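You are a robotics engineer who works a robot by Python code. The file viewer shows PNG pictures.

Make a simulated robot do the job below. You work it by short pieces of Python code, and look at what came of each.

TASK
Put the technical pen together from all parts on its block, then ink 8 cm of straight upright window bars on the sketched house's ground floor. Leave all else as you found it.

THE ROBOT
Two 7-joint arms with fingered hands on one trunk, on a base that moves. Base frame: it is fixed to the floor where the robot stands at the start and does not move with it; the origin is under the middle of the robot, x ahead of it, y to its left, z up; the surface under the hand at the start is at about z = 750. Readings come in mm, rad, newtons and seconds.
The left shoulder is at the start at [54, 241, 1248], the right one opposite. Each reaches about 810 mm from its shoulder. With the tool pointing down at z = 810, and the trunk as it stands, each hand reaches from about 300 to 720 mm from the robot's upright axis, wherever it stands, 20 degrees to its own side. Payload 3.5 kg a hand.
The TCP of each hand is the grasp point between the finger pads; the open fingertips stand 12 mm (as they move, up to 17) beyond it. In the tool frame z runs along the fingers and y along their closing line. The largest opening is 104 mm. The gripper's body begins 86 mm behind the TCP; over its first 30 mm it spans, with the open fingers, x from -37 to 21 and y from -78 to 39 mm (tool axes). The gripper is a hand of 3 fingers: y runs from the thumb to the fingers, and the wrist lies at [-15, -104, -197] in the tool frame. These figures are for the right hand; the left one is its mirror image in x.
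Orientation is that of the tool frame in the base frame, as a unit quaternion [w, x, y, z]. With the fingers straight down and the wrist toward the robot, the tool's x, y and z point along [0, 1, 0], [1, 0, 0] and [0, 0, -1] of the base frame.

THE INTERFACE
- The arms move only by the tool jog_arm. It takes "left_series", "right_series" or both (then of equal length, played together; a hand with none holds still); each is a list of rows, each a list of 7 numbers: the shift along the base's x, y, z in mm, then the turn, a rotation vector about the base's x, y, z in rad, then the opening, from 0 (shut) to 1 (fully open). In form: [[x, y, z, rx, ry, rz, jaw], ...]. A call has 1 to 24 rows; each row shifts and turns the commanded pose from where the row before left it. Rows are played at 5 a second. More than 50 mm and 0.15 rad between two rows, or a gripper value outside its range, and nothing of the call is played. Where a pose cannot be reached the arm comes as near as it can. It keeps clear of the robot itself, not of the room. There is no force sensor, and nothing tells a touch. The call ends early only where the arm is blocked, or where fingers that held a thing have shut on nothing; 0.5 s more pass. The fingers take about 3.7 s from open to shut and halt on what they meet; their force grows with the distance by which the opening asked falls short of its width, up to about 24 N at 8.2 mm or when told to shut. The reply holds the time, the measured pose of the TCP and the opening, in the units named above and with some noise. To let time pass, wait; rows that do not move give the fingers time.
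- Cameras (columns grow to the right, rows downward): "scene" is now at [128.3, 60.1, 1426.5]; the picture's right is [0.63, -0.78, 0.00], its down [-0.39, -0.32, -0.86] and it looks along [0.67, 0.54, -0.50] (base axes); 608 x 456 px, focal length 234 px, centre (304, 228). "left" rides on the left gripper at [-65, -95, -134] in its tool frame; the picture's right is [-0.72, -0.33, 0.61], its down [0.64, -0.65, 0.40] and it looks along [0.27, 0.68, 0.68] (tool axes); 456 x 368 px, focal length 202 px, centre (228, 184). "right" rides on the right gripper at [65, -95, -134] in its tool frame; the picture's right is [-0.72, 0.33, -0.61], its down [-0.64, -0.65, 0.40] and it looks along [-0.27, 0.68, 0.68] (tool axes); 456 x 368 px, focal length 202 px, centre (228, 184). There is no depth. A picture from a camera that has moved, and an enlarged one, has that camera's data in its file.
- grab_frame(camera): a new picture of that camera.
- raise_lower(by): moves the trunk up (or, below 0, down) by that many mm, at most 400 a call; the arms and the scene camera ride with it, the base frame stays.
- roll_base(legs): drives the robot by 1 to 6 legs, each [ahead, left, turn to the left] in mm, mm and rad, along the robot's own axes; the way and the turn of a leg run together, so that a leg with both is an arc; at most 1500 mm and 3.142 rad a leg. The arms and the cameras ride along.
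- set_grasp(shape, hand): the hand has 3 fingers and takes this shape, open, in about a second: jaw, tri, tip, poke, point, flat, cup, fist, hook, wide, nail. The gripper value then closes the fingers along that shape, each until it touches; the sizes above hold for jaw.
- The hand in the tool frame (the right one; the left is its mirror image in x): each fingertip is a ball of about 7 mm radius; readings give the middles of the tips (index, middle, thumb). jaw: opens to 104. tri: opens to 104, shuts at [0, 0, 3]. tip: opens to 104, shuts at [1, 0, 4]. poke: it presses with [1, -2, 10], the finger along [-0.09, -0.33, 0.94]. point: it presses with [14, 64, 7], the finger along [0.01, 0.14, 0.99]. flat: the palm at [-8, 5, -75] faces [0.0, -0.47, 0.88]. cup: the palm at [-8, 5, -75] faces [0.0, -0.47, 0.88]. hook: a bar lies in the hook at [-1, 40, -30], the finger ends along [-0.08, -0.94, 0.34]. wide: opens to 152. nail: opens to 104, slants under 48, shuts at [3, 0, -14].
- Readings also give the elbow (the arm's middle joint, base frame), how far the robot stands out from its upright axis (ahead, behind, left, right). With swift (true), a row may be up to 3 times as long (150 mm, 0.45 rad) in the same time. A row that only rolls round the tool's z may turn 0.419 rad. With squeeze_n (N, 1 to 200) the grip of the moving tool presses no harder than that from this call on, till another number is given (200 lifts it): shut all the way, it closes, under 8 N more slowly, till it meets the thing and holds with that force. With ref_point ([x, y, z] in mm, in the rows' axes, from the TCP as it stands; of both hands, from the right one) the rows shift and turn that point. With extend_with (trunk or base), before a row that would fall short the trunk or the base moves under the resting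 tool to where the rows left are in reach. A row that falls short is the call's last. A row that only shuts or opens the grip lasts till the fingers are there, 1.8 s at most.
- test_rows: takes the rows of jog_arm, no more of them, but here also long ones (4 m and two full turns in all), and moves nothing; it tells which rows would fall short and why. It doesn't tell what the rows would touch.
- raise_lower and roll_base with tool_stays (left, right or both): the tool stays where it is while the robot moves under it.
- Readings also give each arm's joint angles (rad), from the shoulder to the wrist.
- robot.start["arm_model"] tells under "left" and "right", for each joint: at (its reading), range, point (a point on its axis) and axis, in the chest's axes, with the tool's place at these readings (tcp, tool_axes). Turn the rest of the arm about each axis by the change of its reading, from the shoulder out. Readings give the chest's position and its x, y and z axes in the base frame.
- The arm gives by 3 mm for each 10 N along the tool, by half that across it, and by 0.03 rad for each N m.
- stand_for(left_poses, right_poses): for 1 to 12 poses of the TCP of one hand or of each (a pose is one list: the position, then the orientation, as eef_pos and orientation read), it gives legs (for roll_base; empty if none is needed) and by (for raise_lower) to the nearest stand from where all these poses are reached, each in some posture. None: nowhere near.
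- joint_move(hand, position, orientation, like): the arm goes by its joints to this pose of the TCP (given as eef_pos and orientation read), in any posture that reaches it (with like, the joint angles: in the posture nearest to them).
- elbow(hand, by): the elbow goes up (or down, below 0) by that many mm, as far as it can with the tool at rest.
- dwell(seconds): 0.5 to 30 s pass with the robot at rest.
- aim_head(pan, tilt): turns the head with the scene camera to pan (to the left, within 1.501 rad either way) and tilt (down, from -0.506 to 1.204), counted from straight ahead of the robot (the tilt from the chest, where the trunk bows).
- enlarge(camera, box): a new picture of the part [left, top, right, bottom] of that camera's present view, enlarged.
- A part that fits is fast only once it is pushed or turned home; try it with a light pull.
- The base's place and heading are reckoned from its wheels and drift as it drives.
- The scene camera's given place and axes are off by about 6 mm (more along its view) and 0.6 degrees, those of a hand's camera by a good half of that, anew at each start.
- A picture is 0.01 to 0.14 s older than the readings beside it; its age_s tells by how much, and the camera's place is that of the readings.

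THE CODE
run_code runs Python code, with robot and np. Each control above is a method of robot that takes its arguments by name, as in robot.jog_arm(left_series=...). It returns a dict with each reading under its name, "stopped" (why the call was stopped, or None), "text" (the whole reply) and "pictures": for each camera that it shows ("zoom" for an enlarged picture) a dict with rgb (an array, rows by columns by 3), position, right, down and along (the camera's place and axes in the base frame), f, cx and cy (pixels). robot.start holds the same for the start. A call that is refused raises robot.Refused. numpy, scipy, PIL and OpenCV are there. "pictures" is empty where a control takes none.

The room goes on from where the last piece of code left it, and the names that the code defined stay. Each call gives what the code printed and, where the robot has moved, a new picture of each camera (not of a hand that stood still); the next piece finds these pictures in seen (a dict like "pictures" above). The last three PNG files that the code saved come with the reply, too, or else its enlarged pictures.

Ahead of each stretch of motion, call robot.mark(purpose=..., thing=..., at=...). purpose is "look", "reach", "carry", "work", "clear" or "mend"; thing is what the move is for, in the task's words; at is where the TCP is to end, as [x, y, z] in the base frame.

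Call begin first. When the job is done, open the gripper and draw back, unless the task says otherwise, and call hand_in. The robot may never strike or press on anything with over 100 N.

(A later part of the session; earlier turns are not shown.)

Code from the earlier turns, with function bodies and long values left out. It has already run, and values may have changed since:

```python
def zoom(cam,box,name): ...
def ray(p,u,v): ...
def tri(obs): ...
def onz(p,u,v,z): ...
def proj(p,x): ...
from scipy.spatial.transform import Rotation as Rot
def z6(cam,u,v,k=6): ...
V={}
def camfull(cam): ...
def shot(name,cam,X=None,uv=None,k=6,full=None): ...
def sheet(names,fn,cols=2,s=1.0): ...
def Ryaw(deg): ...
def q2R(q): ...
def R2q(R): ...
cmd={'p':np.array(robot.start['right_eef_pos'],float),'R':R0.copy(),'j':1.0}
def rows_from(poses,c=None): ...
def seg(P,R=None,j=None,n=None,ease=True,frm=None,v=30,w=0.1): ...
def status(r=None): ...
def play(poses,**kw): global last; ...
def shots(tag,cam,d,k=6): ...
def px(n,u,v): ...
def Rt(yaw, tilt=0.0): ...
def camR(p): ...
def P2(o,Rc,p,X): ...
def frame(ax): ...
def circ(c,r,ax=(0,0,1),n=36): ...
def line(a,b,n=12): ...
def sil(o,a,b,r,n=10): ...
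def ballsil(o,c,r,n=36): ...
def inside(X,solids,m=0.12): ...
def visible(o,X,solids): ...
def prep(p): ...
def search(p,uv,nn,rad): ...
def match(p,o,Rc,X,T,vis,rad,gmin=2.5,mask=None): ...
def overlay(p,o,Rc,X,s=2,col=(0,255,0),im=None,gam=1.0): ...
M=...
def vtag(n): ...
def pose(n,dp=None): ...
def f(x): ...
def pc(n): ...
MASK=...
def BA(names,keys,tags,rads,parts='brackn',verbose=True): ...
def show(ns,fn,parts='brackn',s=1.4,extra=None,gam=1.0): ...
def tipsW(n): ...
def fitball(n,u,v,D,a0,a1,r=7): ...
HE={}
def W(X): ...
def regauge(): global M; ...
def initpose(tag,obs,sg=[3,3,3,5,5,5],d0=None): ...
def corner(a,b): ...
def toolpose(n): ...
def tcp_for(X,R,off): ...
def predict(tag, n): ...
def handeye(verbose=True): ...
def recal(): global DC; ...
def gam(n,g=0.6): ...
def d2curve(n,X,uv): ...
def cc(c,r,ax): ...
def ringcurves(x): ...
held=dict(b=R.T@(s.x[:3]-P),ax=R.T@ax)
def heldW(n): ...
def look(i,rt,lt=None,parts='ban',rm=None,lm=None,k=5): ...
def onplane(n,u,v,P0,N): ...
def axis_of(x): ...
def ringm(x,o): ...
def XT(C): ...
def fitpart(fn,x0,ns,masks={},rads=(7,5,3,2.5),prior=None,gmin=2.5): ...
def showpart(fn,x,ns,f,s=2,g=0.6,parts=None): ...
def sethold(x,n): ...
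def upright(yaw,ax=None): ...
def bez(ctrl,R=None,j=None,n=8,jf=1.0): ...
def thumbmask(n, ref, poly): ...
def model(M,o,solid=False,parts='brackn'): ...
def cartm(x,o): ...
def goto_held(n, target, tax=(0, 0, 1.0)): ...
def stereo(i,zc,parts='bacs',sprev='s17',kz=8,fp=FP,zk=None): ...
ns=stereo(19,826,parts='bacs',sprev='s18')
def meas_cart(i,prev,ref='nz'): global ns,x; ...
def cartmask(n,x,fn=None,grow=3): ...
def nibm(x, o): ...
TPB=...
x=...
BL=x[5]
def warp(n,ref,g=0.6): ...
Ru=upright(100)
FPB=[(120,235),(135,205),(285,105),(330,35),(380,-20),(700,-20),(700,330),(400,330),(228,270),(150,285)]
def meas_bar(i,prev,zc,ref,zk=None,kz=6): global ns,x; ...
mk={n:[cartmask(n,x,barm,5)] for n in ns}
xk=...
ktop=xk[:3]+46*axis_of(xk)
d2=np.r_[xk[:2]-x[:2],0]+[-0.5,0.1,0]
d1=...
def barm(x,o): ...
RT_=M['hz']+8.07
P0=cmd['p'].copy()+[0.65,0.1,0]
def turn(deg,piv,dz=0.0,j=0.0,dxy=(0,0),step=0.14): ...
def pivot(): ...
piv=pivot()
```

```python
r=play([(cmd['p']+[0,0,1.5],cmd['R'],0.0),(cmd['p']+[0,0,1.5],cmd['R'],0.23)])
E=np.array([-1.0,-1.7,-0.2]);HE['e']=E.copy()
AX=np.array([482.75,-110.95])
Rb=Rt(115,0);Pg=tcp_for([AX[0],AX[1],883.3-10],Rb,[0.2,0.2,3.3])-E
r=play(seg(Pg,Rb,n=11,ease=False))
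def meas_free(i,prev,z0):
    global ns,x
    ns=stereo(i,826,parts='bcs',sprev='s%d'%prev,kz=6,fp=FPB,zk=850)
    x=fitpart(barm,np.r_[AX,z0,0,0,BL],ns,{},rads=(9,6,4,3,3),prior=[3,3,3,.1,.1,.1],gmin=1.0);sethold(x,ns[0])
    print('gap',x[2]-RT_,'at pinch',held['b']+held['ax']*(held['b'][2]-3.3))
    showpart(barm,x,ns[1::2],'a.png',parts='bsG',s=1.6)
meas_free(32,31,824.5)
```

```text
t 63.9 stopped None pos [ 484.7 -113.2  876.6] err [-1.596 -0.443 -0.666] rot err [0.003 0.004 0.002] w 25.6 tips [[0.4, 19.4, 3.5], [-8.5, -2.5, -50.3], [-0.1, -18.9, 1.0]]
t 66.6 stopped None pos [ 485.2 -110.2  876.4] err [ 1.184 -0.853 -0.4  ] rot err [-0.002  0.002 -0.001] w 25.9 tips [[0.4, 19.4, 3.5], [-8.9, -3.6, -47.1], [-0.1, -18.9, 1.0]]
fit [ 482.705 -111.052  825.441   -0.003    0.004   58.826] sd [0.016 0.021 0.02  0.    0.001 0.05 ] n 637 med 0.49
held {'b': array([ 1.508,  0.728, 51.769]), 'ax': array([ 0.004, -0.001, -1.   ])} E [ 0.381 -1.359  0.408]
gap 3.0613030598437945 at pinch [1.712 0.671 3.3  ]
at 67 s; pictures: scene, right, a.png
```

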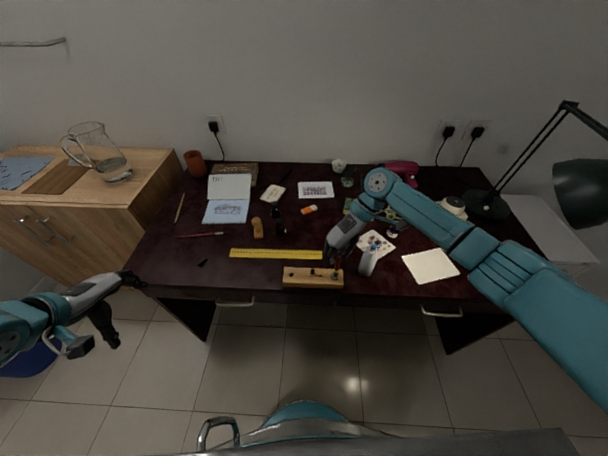

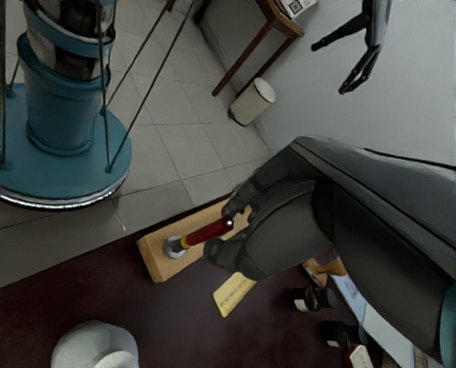

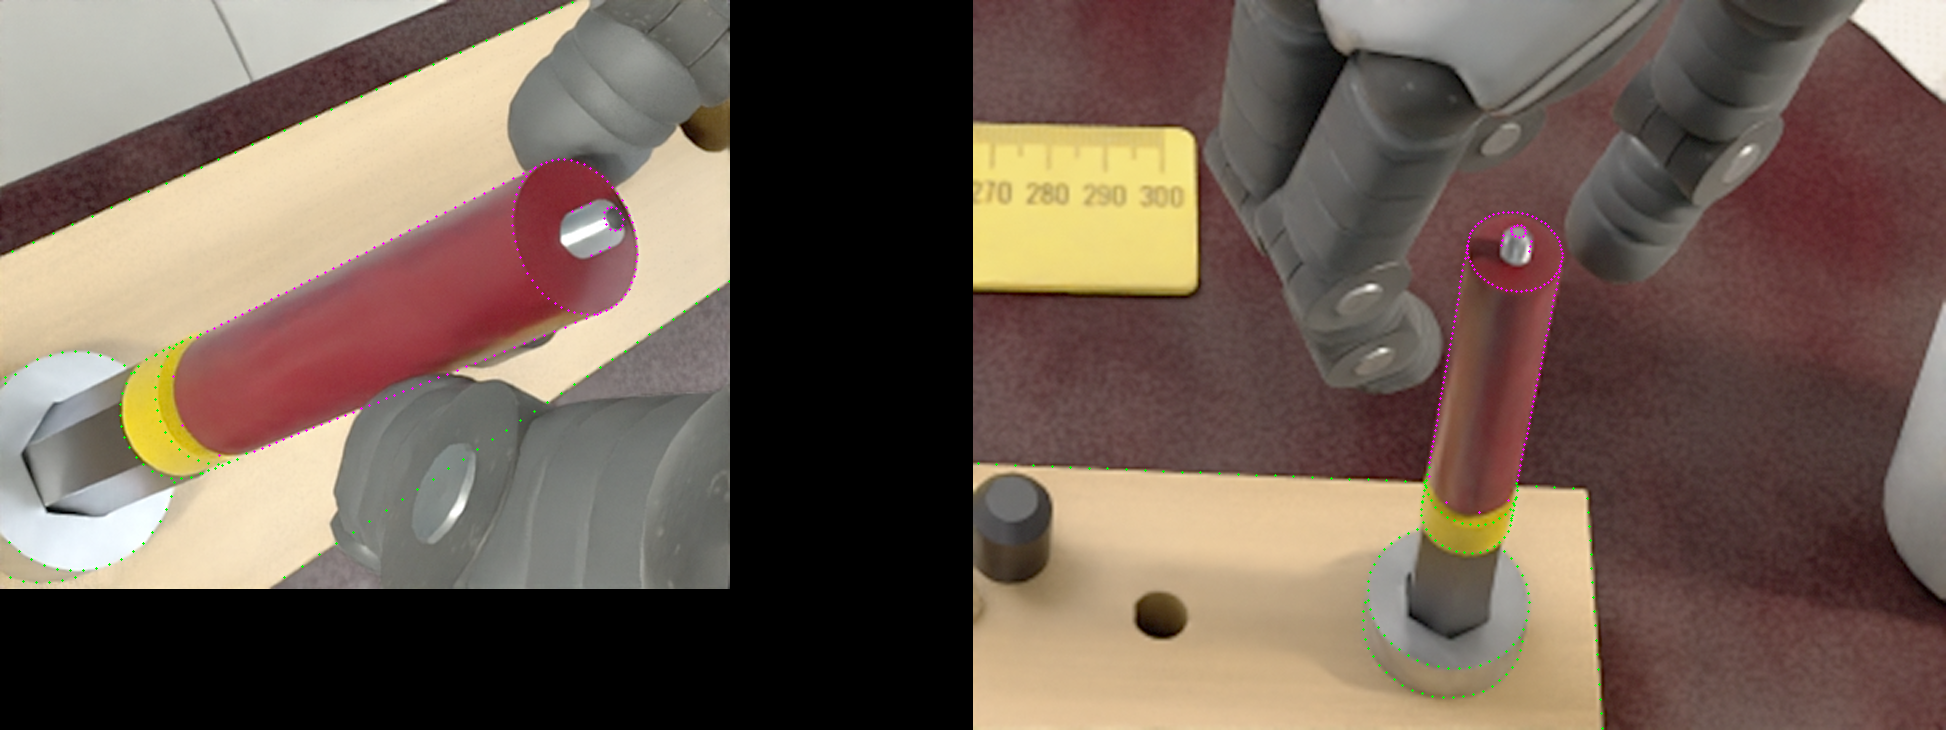

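```python
_model1=model
pg=tri([(pc('r11_mid'),(839-638)/1.4,(696-515)/1.4),(pc('r25_mid'),256,155)]);print(pg)
M.update(khx=M['kx'],khy=M['ky'],khr=4.35,wx=pg[0][0],wy=pg[0][1],wz=pg[0][2],wr=3.0)
def model(M,o,solid=False,parts='brackn'):
    X,T,S=_model1(M,o,True,parts);m=M
    if 'h' in parts:
        X2,T2=XT([circ((m['ahx'],m['ahy'],m['bz']),m['ahr']),circ((m['khx'],m['khy'],m['bz']),m['khr'],n=30),circ((m['wx'],m['wy'],m['wz']),m['wr'],n=20)]);X=np.vstack([X,X2]);T=np.vstack([T,T2])
    if 'P' in parts: S=S+[((m['nx'],m['ny'],814),(m['nx'],m['ny'],PTOP[0]),7.3,7.3),((m['nx'],m['ny'],789),(m['nx'],m['ny'],814),7.2,7.2)]
    return (X,T,S) if solid else (X,T)
PTOP=[885]
for i in (17,): BA(['r17_nib','r17_mid','r17_end','s17_nib','s17_mid','r22_nib','r22_end'],['khx','khy','khr','wx','wy','wz','wr'],[],[4,3],parts='bh',verbose=False)
print({k:round(M[k],2) for k in ('khx','khy','khr','wx','wy','wz','wr')})
def penm(x,o):
    a=axis_of(x);b=x[:3];r=M['ar'];t=b+BL*a;g=np.array([x[5],x[6],x[7]])
    return [circ(b,r,a,60),circ(t,r,a,60),circ(t+5*a,M['ast'],a,12),circ(g,6.73,a,60),circ(g+8.07*a,6.73,a,60)]+sil(o,b,t,r,30)+sil(o,g,g+8.07*a,6.73,4),[(b,t,r,r),(t,t+5*a,M['asr'],M['asr']),(g,g+8.07*a,6.73,6.73)]
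FPO=[(228,272),(228,215),(285,105),(330,35),(380,-20),(700,-20),(700,400),(400,400),(215,330)]
def refit(i,z0=824.8,fn='a.png'):
    o=['r%d_%s'%(i,k) for k in ('nib','end','bar') if 'r%d_%s'%(i,k) in V]+['r%dz_k'%i];so=['s%d_nib'%i,'s%d_mid'%i,'s%dz_k'%i]
    for n in o: MASK[n]=[thumbmask(n,'r16_mid',FPO)]
    BA(o+so,[],['r%d'%i,'s%d'%i],[6,4,2.5],parts='bcshP',verbose=False)
    ns=[o[0],o[-1],so[0],so[2]];mk={n:[thumbmask(n,'r27_bar',TPB)] for n in ns[:2]}
    x=fitpart(penm,np.r_[AX,z0,0,0,AX,M['hz']],ns,mk,rads=(6,4,3,3),prior=[3,3,3,.1,.1,1,1,1],gmin=1.0)
    print(i,'gap',x[2]-x[7]-8.07,'ring z',x[7]-M['hz']);sethold(x,ns[0]);showpart(penm,x,ns[1::2],fn,parts='bcshP',s=1.6);return x
for i,fn in ((30,'a.png'),(31,'b.png'),(32,'c.png')): x=refit(i,fn=fn)
```

```text
(array([490.99 , -34.889, 781.353]), [0.06, 0.06])
{'khx': np.float64(487.05), 'khy': np.float64(-67.17), 'khr': np.float64(4.25), 'wx': np.float64(490.16), 'wy': np.float64(-35.41), 'wz': np.float64(781.82), 'wr': np.float64(3.48)}
fit [ 483.037 -111.433  825.26     0.006   -0.003  482.758 -111.311  814.162] sd [0.014 0.015 0.017 0.    0.    0.014 0.017 0.035] n 919 med 0.27
30 gap 3.028099066318127 ring z -0.14789710649893095
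held {'b': array([ 2.252, -2.035, 52.109]), 'ax': array([ 0.043,  0.042, -0.998])} E [ 3.765 -1.62   0.44 ]
fit [ 482.464 -110.578  824.728   -0.006    0.009  482.426 -110.635  813.724] sd [0.021 0.011 0.028 0.    0.    0.037 0.013 0.069] n 910 med 0.27
31 gap 2.9340183638982396 ring z -0.5861550164320306
held {'b': array([ 2.67 , -1.942, 52.665]), 'ax': array([ 0.063,  0.052, -0.997])} E [ 2.195 -5.219  0.411]
fit [ 482.696 -110.949  825.28    -0.002    0.001  482.451 -110.837  814.257] sd [0.013 0.016 0.018 0.    0.    0.013 0.016 0.032] n 917 med 0.5
32 gap 2.952757142185696 ring z -0.05270311053163823
held {'b': array([ 1.433,  0.93 , 51.967]), 'ax': array([ 0.004, -0.002, -1.   ])} E [ 0.397 -1.598  0.447]
at 67 s; pictures: a.png, b.png, c.png
```

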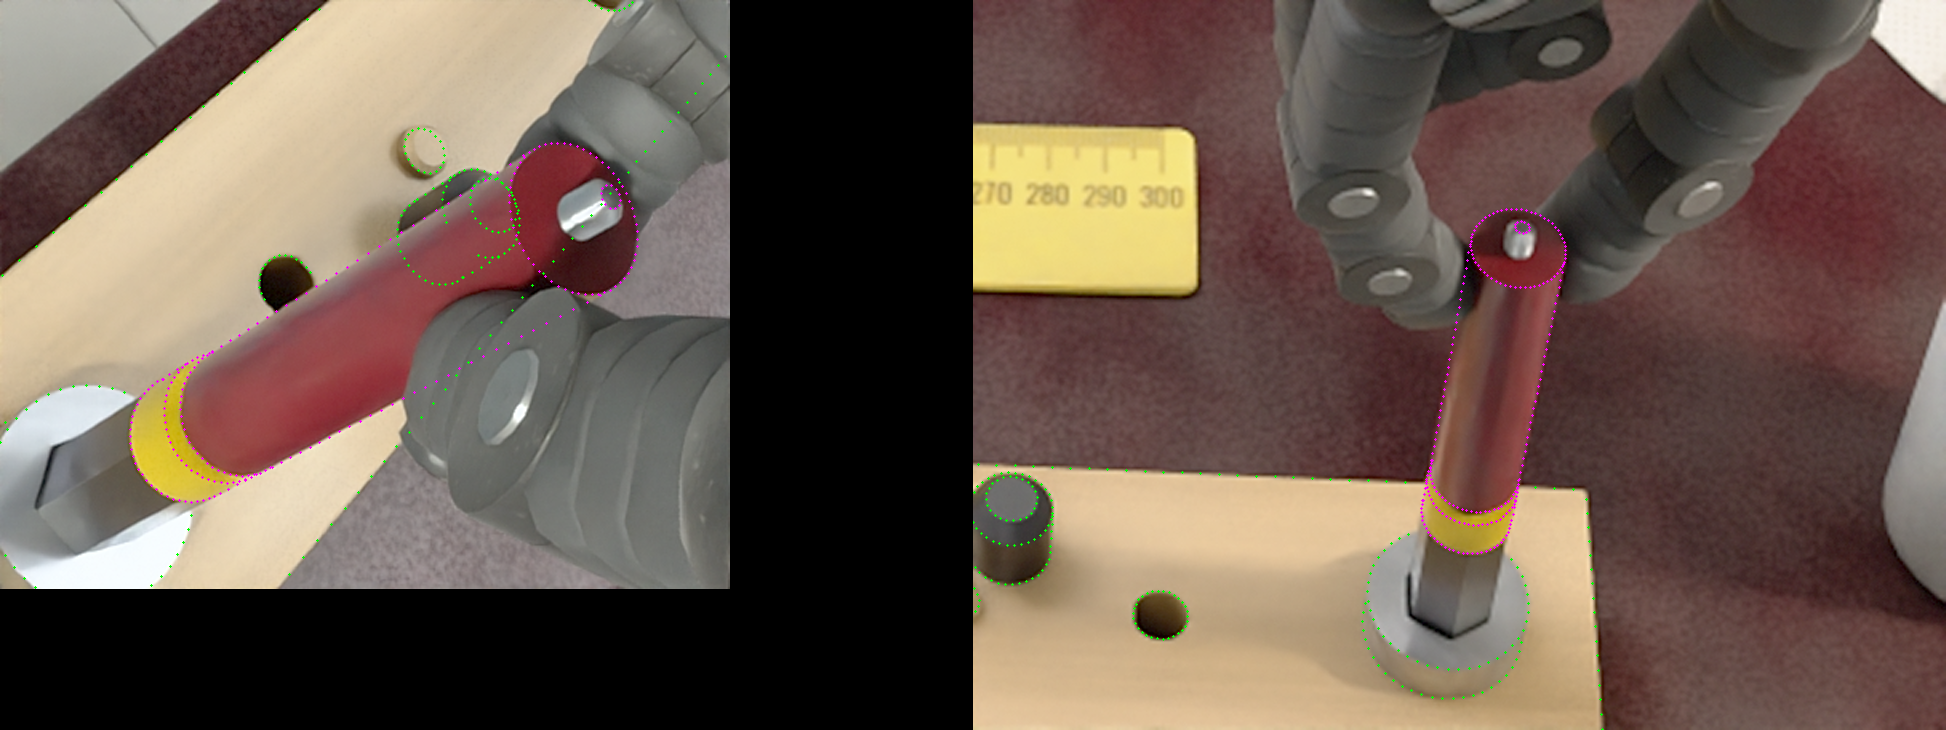

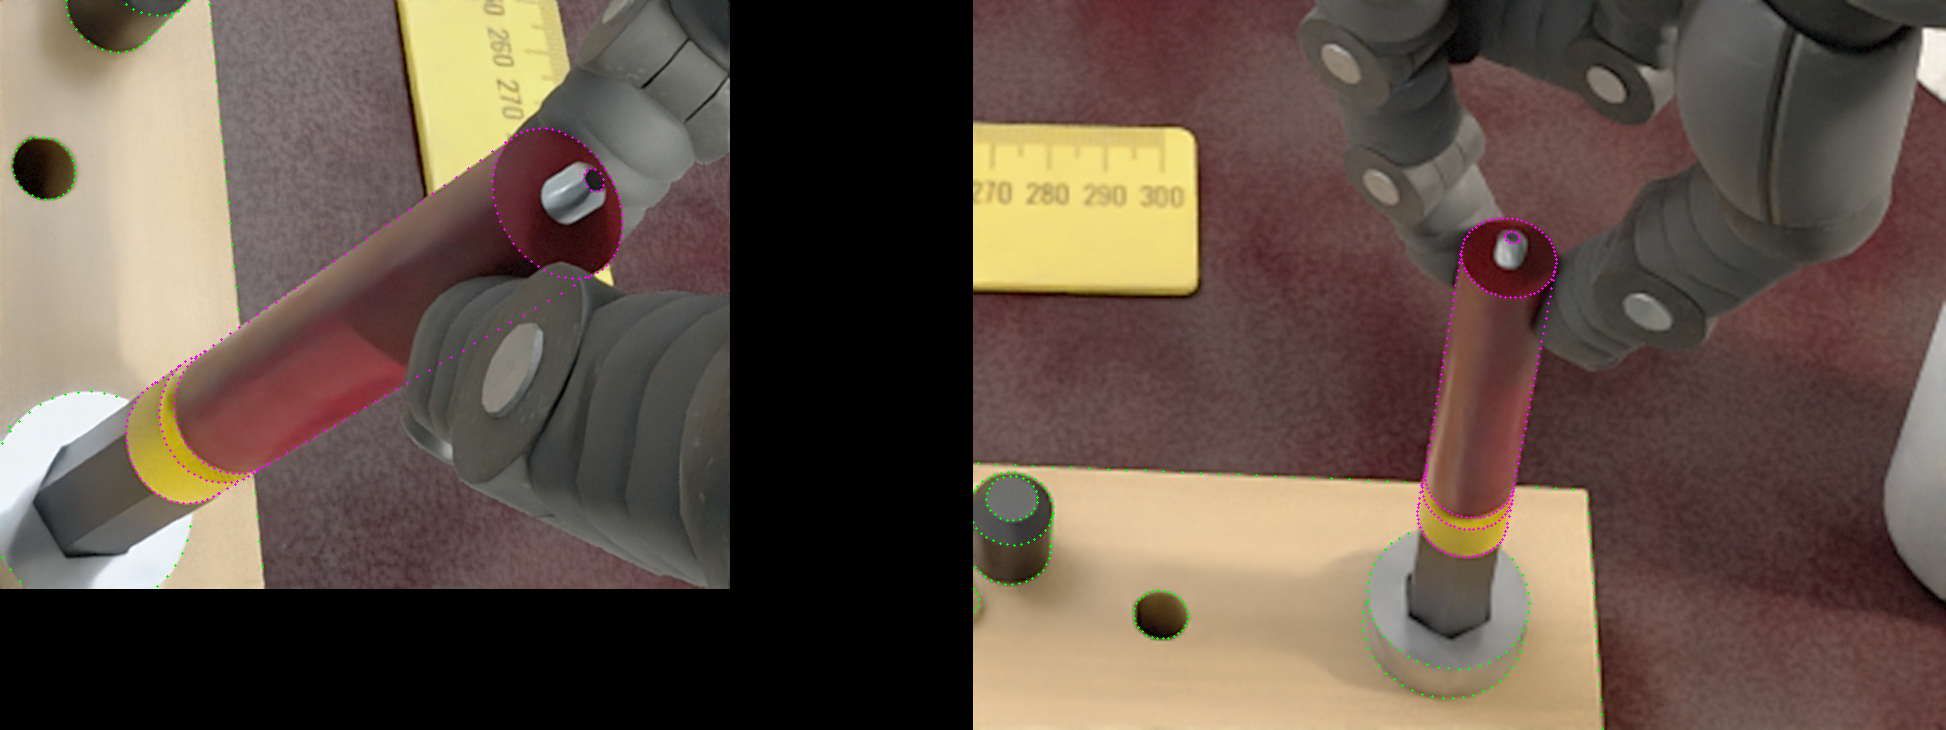

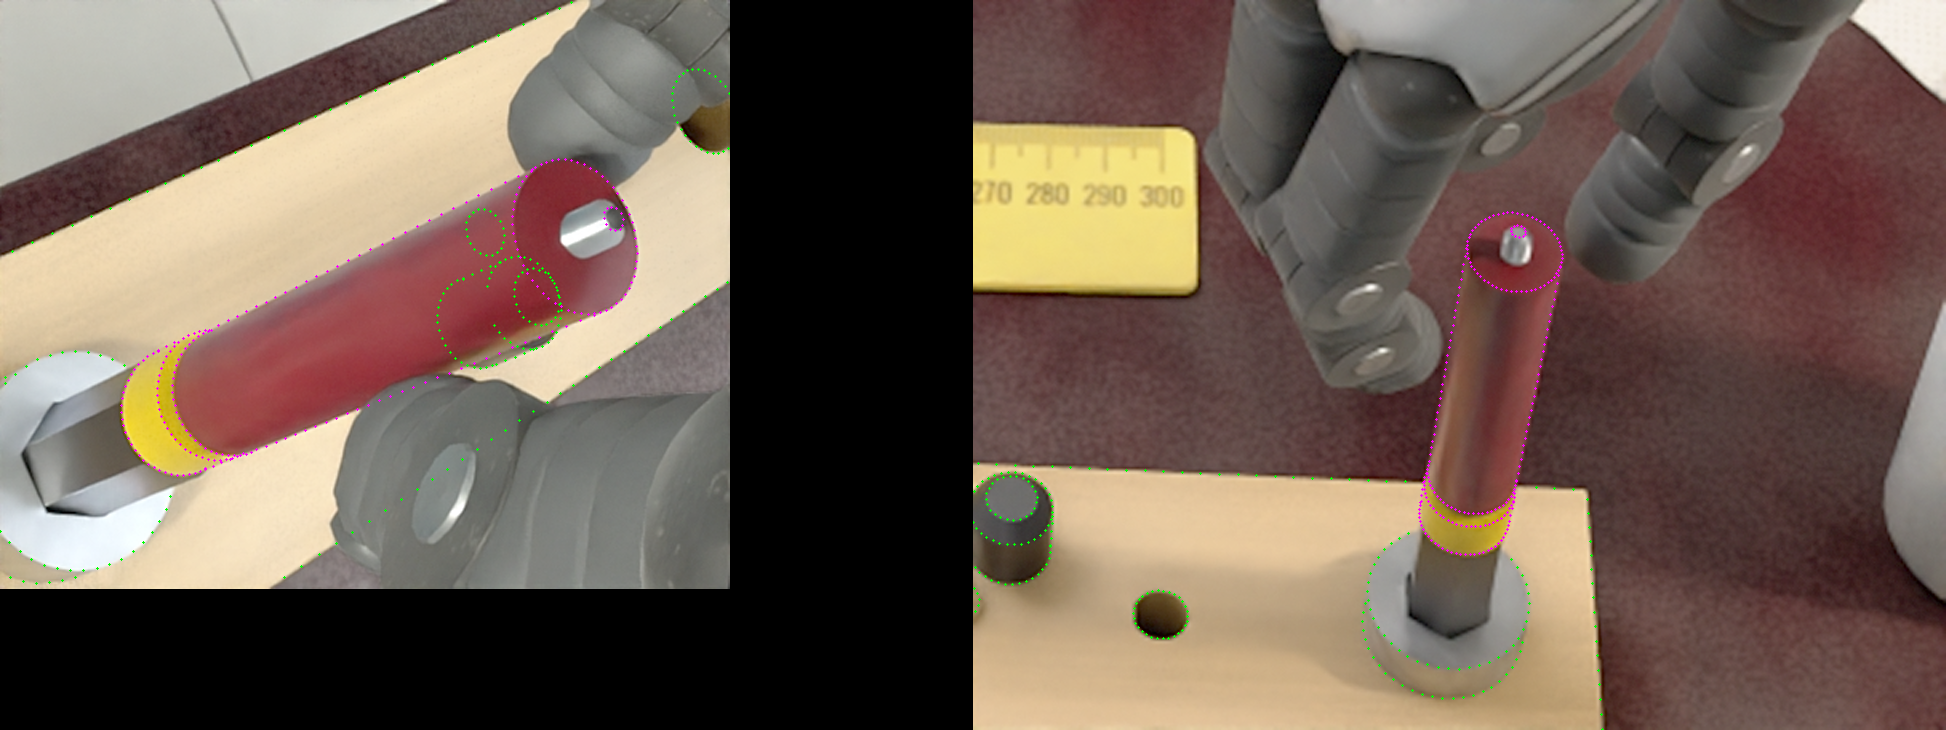

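```python
P1=cmd['p']+cmd['R']@np.array([1.45,0.45,0]);Rb=cmd['R']
r=play([(P1,Rb,0.19),(P1,Rb,0.0),(P1+[0,0,-1.3],Rb,0.0)],squeeze_n=16)
piv=cmd['p']+Rb@np.array([0.5,0.4,3.3])
poses=turn(-200,piv,dz=-0.7,dxy=(0.4,0.4),step=0.147)
t=robot.test_rows(right_series=rows_from(poses))['text'];print(t)
if 'every row is in reach' in t:
    r=play(poses);print(r['right_joint angles'],r['right_elbow'])
    HE['e']=np.array([0,-1.9,0.8])
    ns=stereo(33,826,parts='bcshP',sprev='s32',kz=6,fp=FPO,zk=850)
    sheet([gam(n) for n in ns[1::2]],'a.png',s=1.6)
```

```text
t 68.7 stopped None pos [ 481.3 -109.7  876.7] err [-1.211 -0.148  1.2  ] rot err [-0.     0.002 -0.003] w 9.8 tips [[0.2, 10.5, 2.3], [-10.0, -3.0, -54.1], [-0.5, -11.2, 2.0]]
every row is in reach
right fingertips at the last pose, as now bent (base frame): [[484.0, -119.0, 873.0], [472.0, -107.0, 930.0], [481.0, -99.0, 874.0]]
t 74.6 stopped None pos [ 481.1 -110.3  876.5] err [-0.656 -1.654  1.7  ] rot err [ 0.    -0.008 -0.001] w 9.6 tips [[0.2, 10.5, 2.3], [-9.2, -1.7, -58.2], [1.6, -10.7, 2.0]]
[1.227, 0.133, -1.524, 1.302, 0.84, -2.016, 2.621] [330.9, -250.6, 1116.7]
at 75 s; pictures: scene, right, a.png
```

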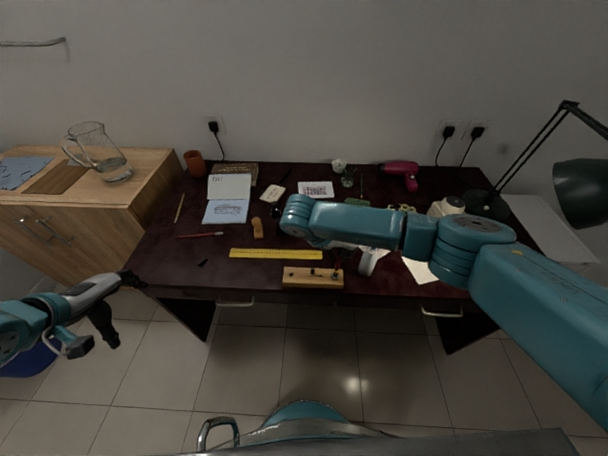

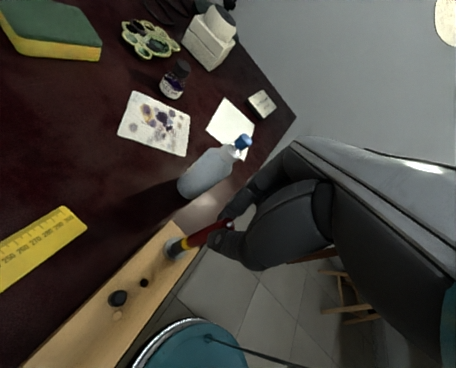

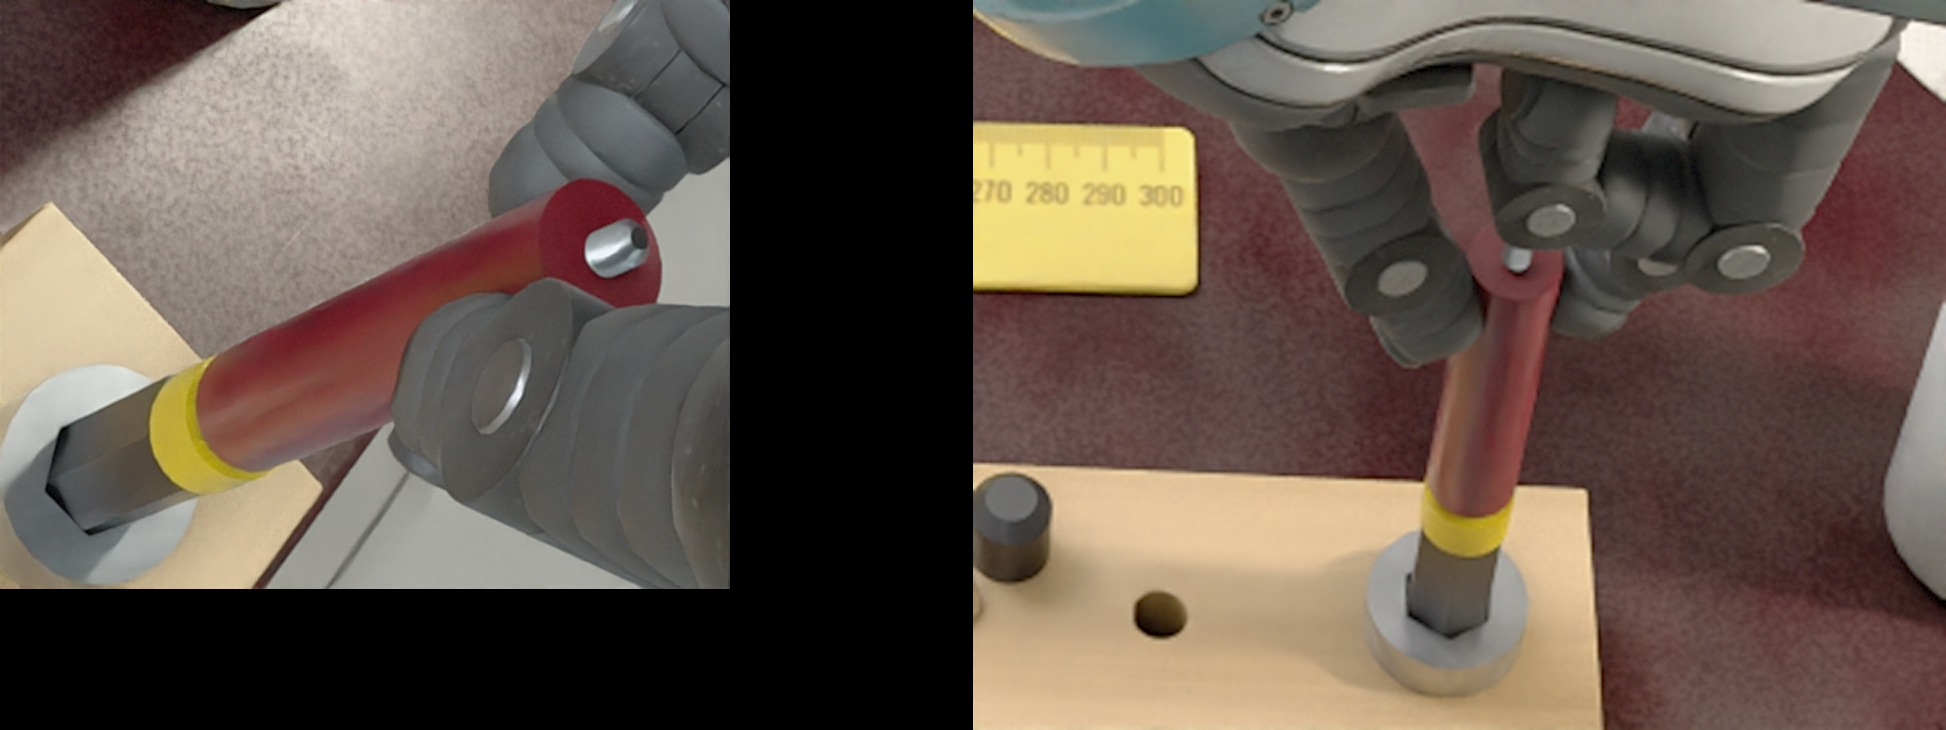

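```python
x=refit(33)
```

```text
fit [ 482.495 -110.972  824.265   -0.006   -0.004  482.287 -110.943  814.131] sd [0.013 0.014 0.019 0.    0.    0.013 0.016 0.031] n 850 med 0.47
33 gap 2.0640981441709343 ring z -0.17937624890828374
held {'b': array([-0.005, -0.008, 52.787]), 'ax': array([-0.   ,  0.004, -1.   ])} E [ 0.441 -2.32   2.251]
at 75 s; pictures: a.png
```

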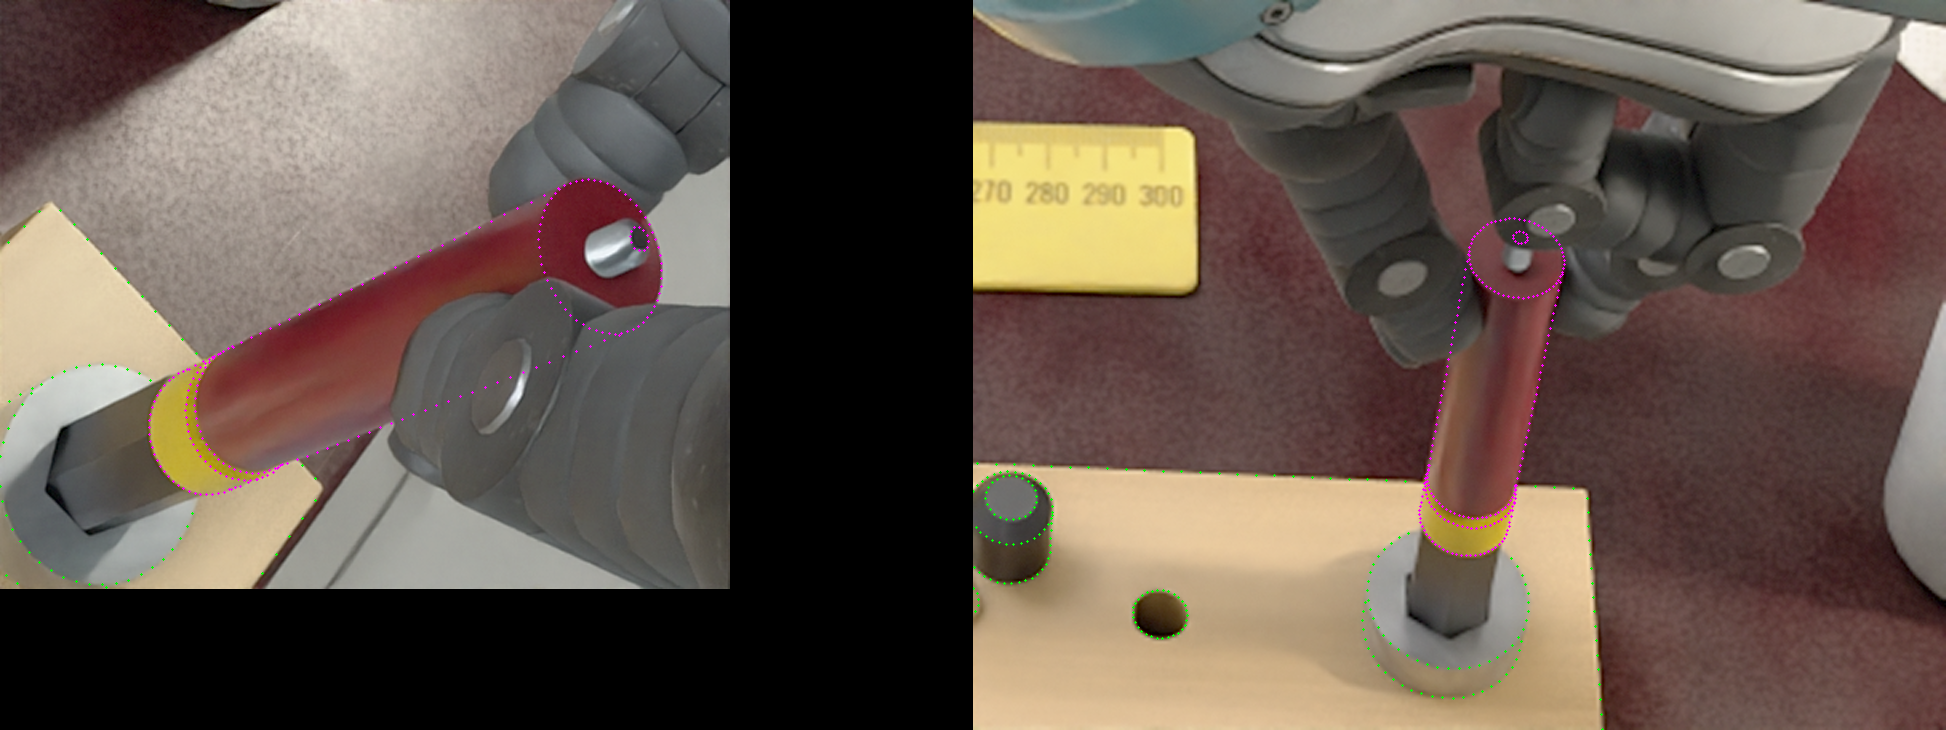

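```python
def roll(deg,j,step):
    n=int(np.ceil(abs(np.radians(deg))/step))+1;w=np.ones(n);w[0]=w[-1]=0.5;c=np.cumsum(w)/w.sum()
    return [(cmd['p'].copy(),Rot.from_euler('z',deg*s_,degrees=True).as_matrix()@cmd['R'],j) for s_ in c]
Pc=np.array([482.1,-109.1,875.6]);Rb=cmd['R']
op=[((cmd['p']+Pc)/2,Rb,0.0),((cmd['p']+Pc)/2,Rb,0.27),(Pc,Rb,0.27)]
sv=dict(cmd);cmd['p']=Pc;back=roll(245,0.27,0.25);cmd.update(sv)
t=robot.test_rows(right_series=rows_from(op+back))['text'];print(t,len(op+back))
if 'every row is in reach' in t:
    r=play(op+back);print(r['right_joint angles'],r['right_elbow'])
    ns=stereo(34,826,parts='bcshP',sprev='s33',kz=6,fp=FPO,zk=850);x=refit(34,824.2)
    print('at pinch',held['b']+held['ax']*(held['b'][2]-3.3))
```

```text
every row is in reach
right fingertips at the last pose, as now bent (base frame): [[472.0, -108.0, 874.0], [487.0, -102.0, 936.0], [492.0, -115.0, 875.0]] 22
t 81.0 stopped None pos [ 482.  -109.5  877.5] err [-0.1 -0.4  1.9] rot err [ 0.001  0.006 -0.001] w 28.8 tips [[0.8, 20.9, 4.1], [-9.5, -3.5, -46.8], [-0.3, -21.7, 3.2]]
[1.4, 0.091, -1.751, 0.599, 2.072, -1.681, -2.318] [343.1, -238.6, 1162.5]
fit [ 482.928 -110.671  823.782    0.006    0.004  482.613 -110.826  813.878] sd [0.015 0.019 0.024 0.    0.    0.014 0.015 0.031] n 746 med 0.31
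34 gap 1.8344186326357246 ring z -0.43196662817683773
held {'b': array([-1.035, -0.501, 54.229]), 'ax': array([ 0.001,  0.011, -1.   ])} E [ 0.949 -2.313  2.419]
at pinch [-0.964  0.083  3.303]
at 81 s; pictures: scene, right, a.png
```

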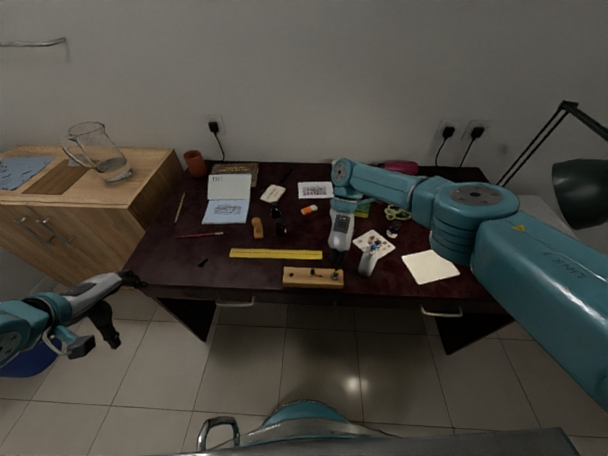

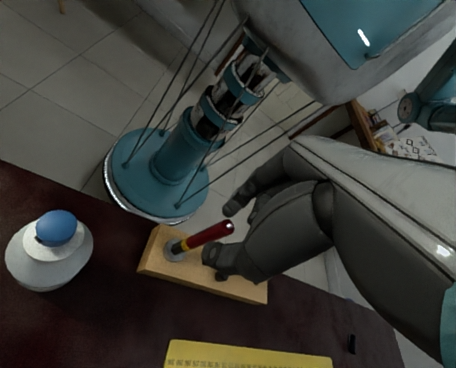

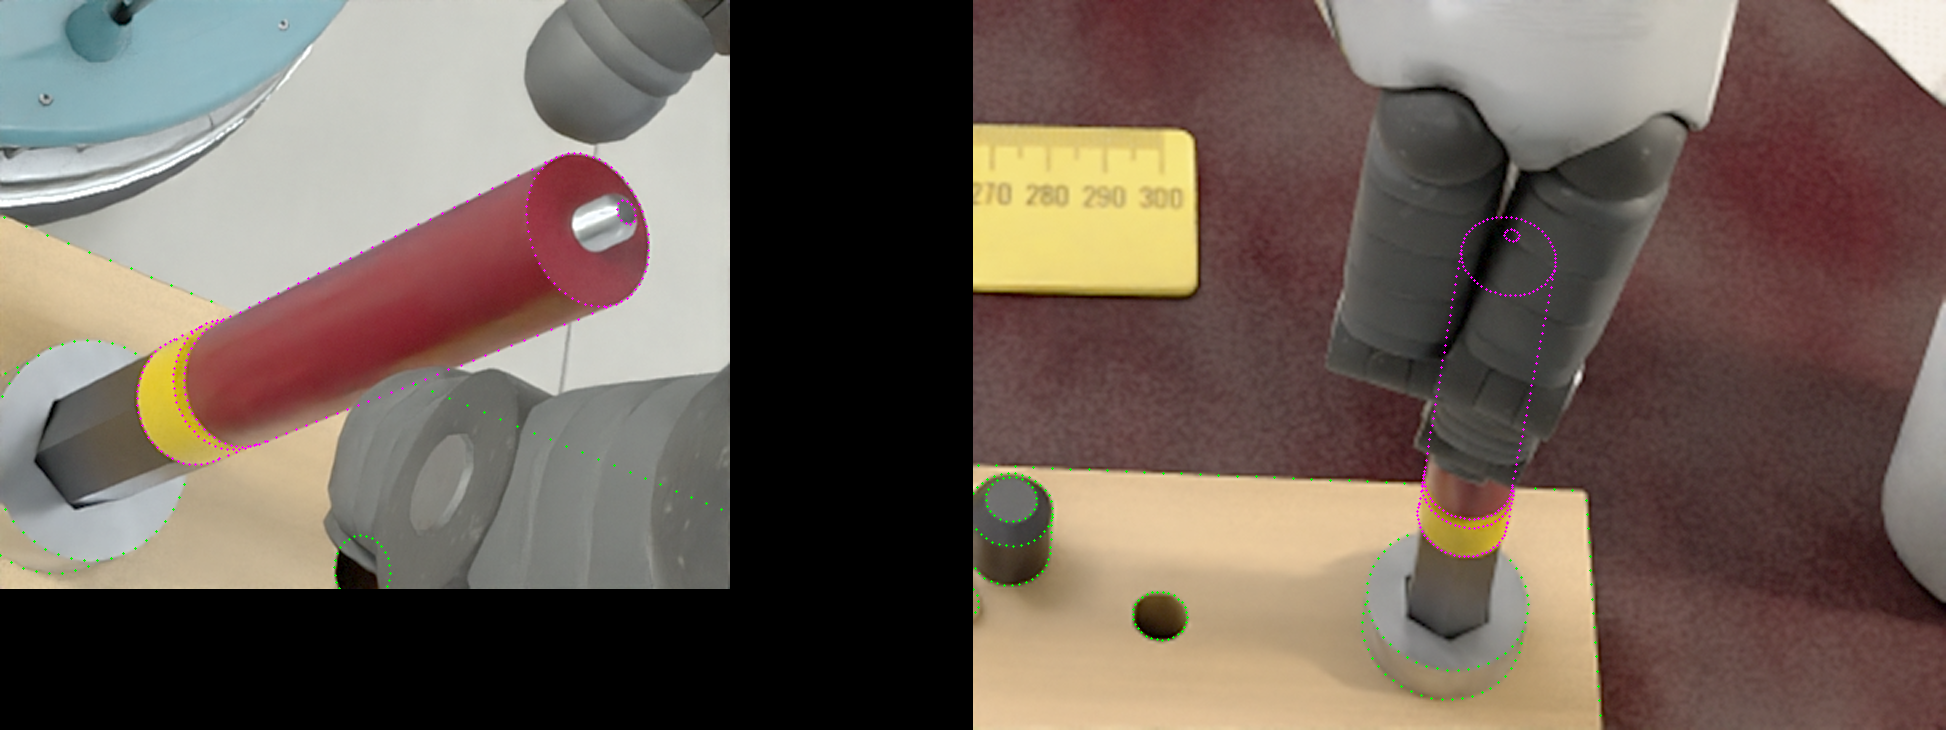

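```python
Rb=cmd['R'];Pc=cmd['p']+[0.3,0.7,-2.5]
r=play([(Pc,Rb,0.2),(Pc,Rb,0.0),(Pc+[0,0,-0.6],Rb,0.0)],squeeze_n=16)
poses=roll(-245,0.0,0.2)
t=robot.test_rows(right_series=rows_from(poses))['text'];print(t,len(poses))
if 'every row is in reach' in t:
    r=play(poses);print(r['right_joint angles'],r['right_elbow'])
    ns=stereo(35,826,parts='bcshP',sprev='s33',kz=6,fp=FPO,zk=850);x=refit(35,823.2)
    print('at pinch',held['b']+held['ax']*(held['b'][2]-3.3))
```

```text
t 83.0 stopped None pos [ 482.1 -108.8  874.3] err [-0.3 -0.4  1.8] rot err [-0.005  0.007 -0.002] w 10.1 tips [[0.4, 8.9, 3.8], [-8.8, -3.2, -53.3], [0.1, -11.5, 2.1]]
every row is in reach
right fingertips at the last pose, as now bent (base frame): [[484.0, -118.0, 871.0], [473.0, -107.0, 928.0], [481.0, -97.0, 872.0]] 23
t 88.2 stopped None pos [ 482.2 -109.   874. ] err [-0.2 -0.6  1.5] rot err [ 0.002 -0.006 -0.005] w 10.1 tips [[0.4, 8.9, 3.8], [-8.7, -3.1, -58.9], [0.3, -12.6, 2.0]]
[1.222, 0.126, -1.525, 1.281, 0.838, -2.005, 2.618] [326.7, -252.8, 1119.4]
fit [ 483.332 -110.197  823.689    0.004    0.002  482.919 -110.236  814.131] sd [0.014 0.016 0.025 0.    0.    0.013 0.016 0.031] n 776 med 0.52
35 gap 1.4882616402949722 ring z -0.17913615615043454
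held {'b': array([-0.238, -0.154, 50.873]), 'ax': array([ 0.009, -0.001, -1.   ])} E [ 0.95  -1.954  2.063]
at pinch [ 0.186 -0.223  3.302]
at 88 s; pictures: scene, right, a.png
```

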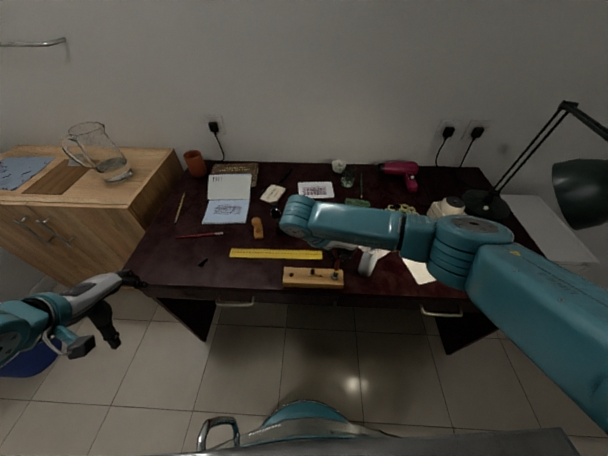

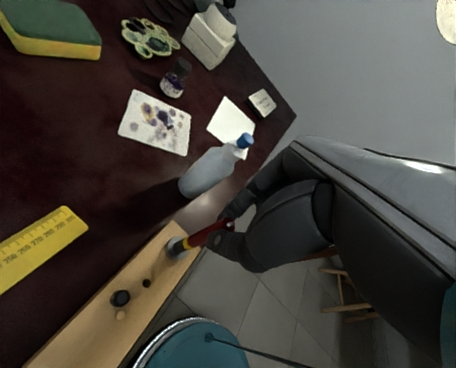

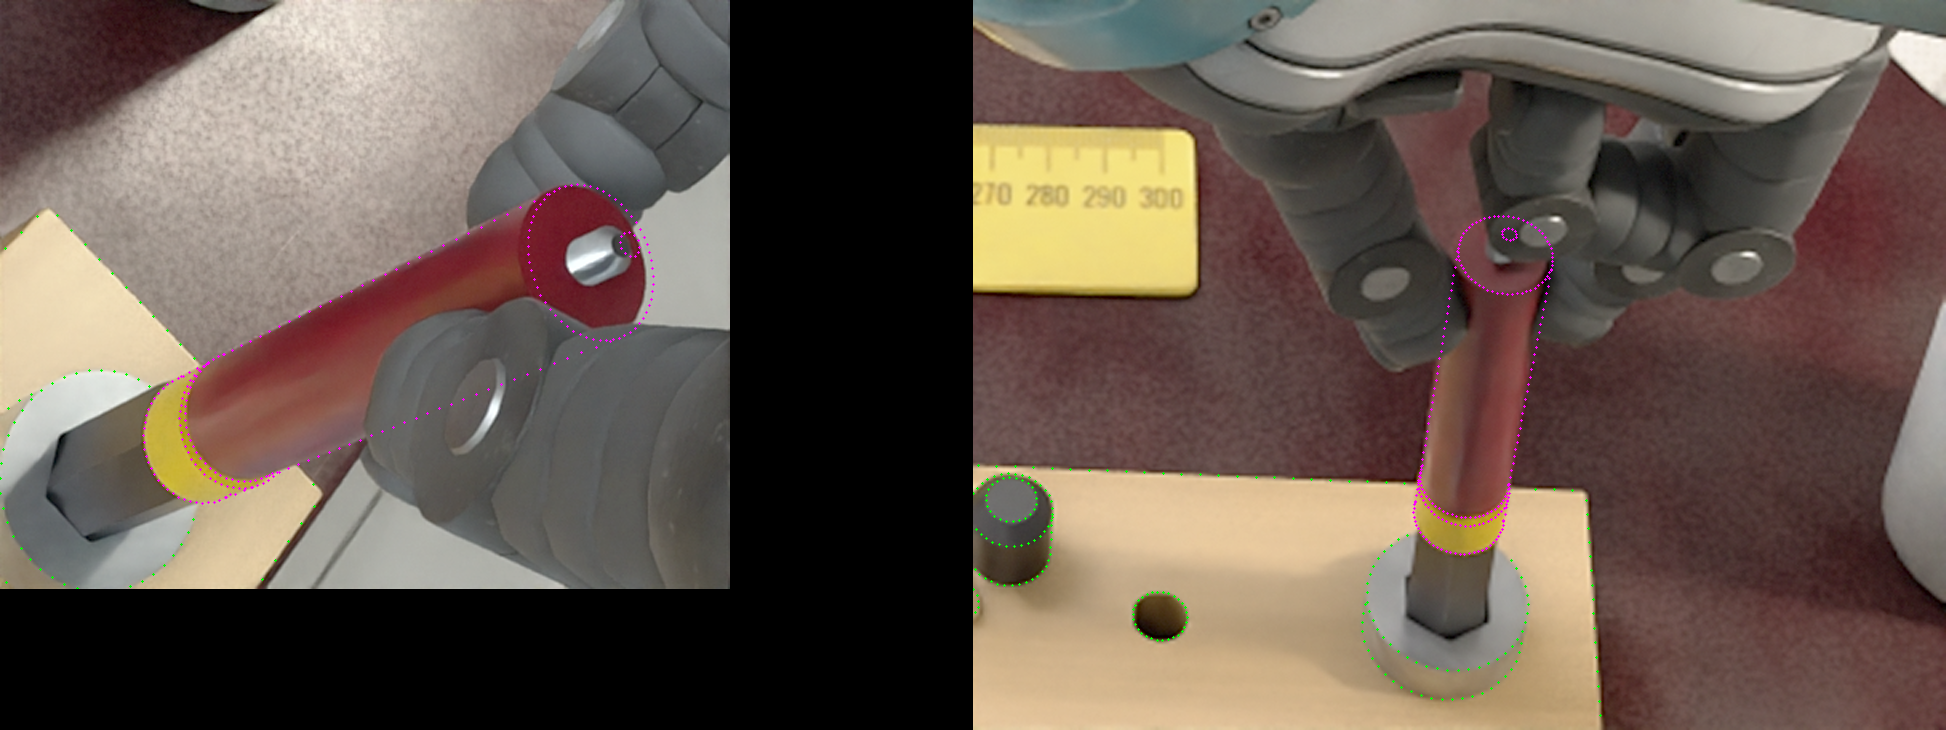

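```python
def refit2(i,x0,fn='a.png',rads=(5,4,3,2.5)):
    ns=['r%d_nib'%i,'r%dz_k'%i,'s%d_nib'%i,'s%dz_k'%i];mk={n:[thumbmask(n,'r27_bar',TPB)] for n in ns[:2]}
    x=fitpart(penm,np.array(x0,float),ns,mk,rads=rads,prior=[3,3,3,.1,.1,1,1,1],gmin=1.0)
    print(i,'gap',x[2]-x[7]-8.07,'ring z',x[7]-M['hz']);sethold(x,ns[0]);showpart(penm,x,ns[1::2],fn,s=1.6);return x
x=refit2(35,[483.2,-110.2,823.0,0.002,0.008,482.9,-110.2,814.15])
shots('r35zz','right',dict(g=[483,-110.5,821]),k=18);sheet([gam('r35zz_g',0.8)],'b.png',cols=1,s=1.6)
```

```text
fit [ 483.255 -110.279  823.607    0.015    0.014  482.873 -110.297  814.159] sd [0.013 0.014 0.018 0.    0.    0.013 0.016 0.032] n 828 med 0.32
35 gap 1.3776971513596479 ring z -0.15117540509004357
held {'b': array([-0.322, -0.079, 50.956]), 'ax': array([ 0.021, -0.013, -1.   ])} E [ 0.95  -1.954  2.063]
at 88 s; pictures: a.png, b.png
```

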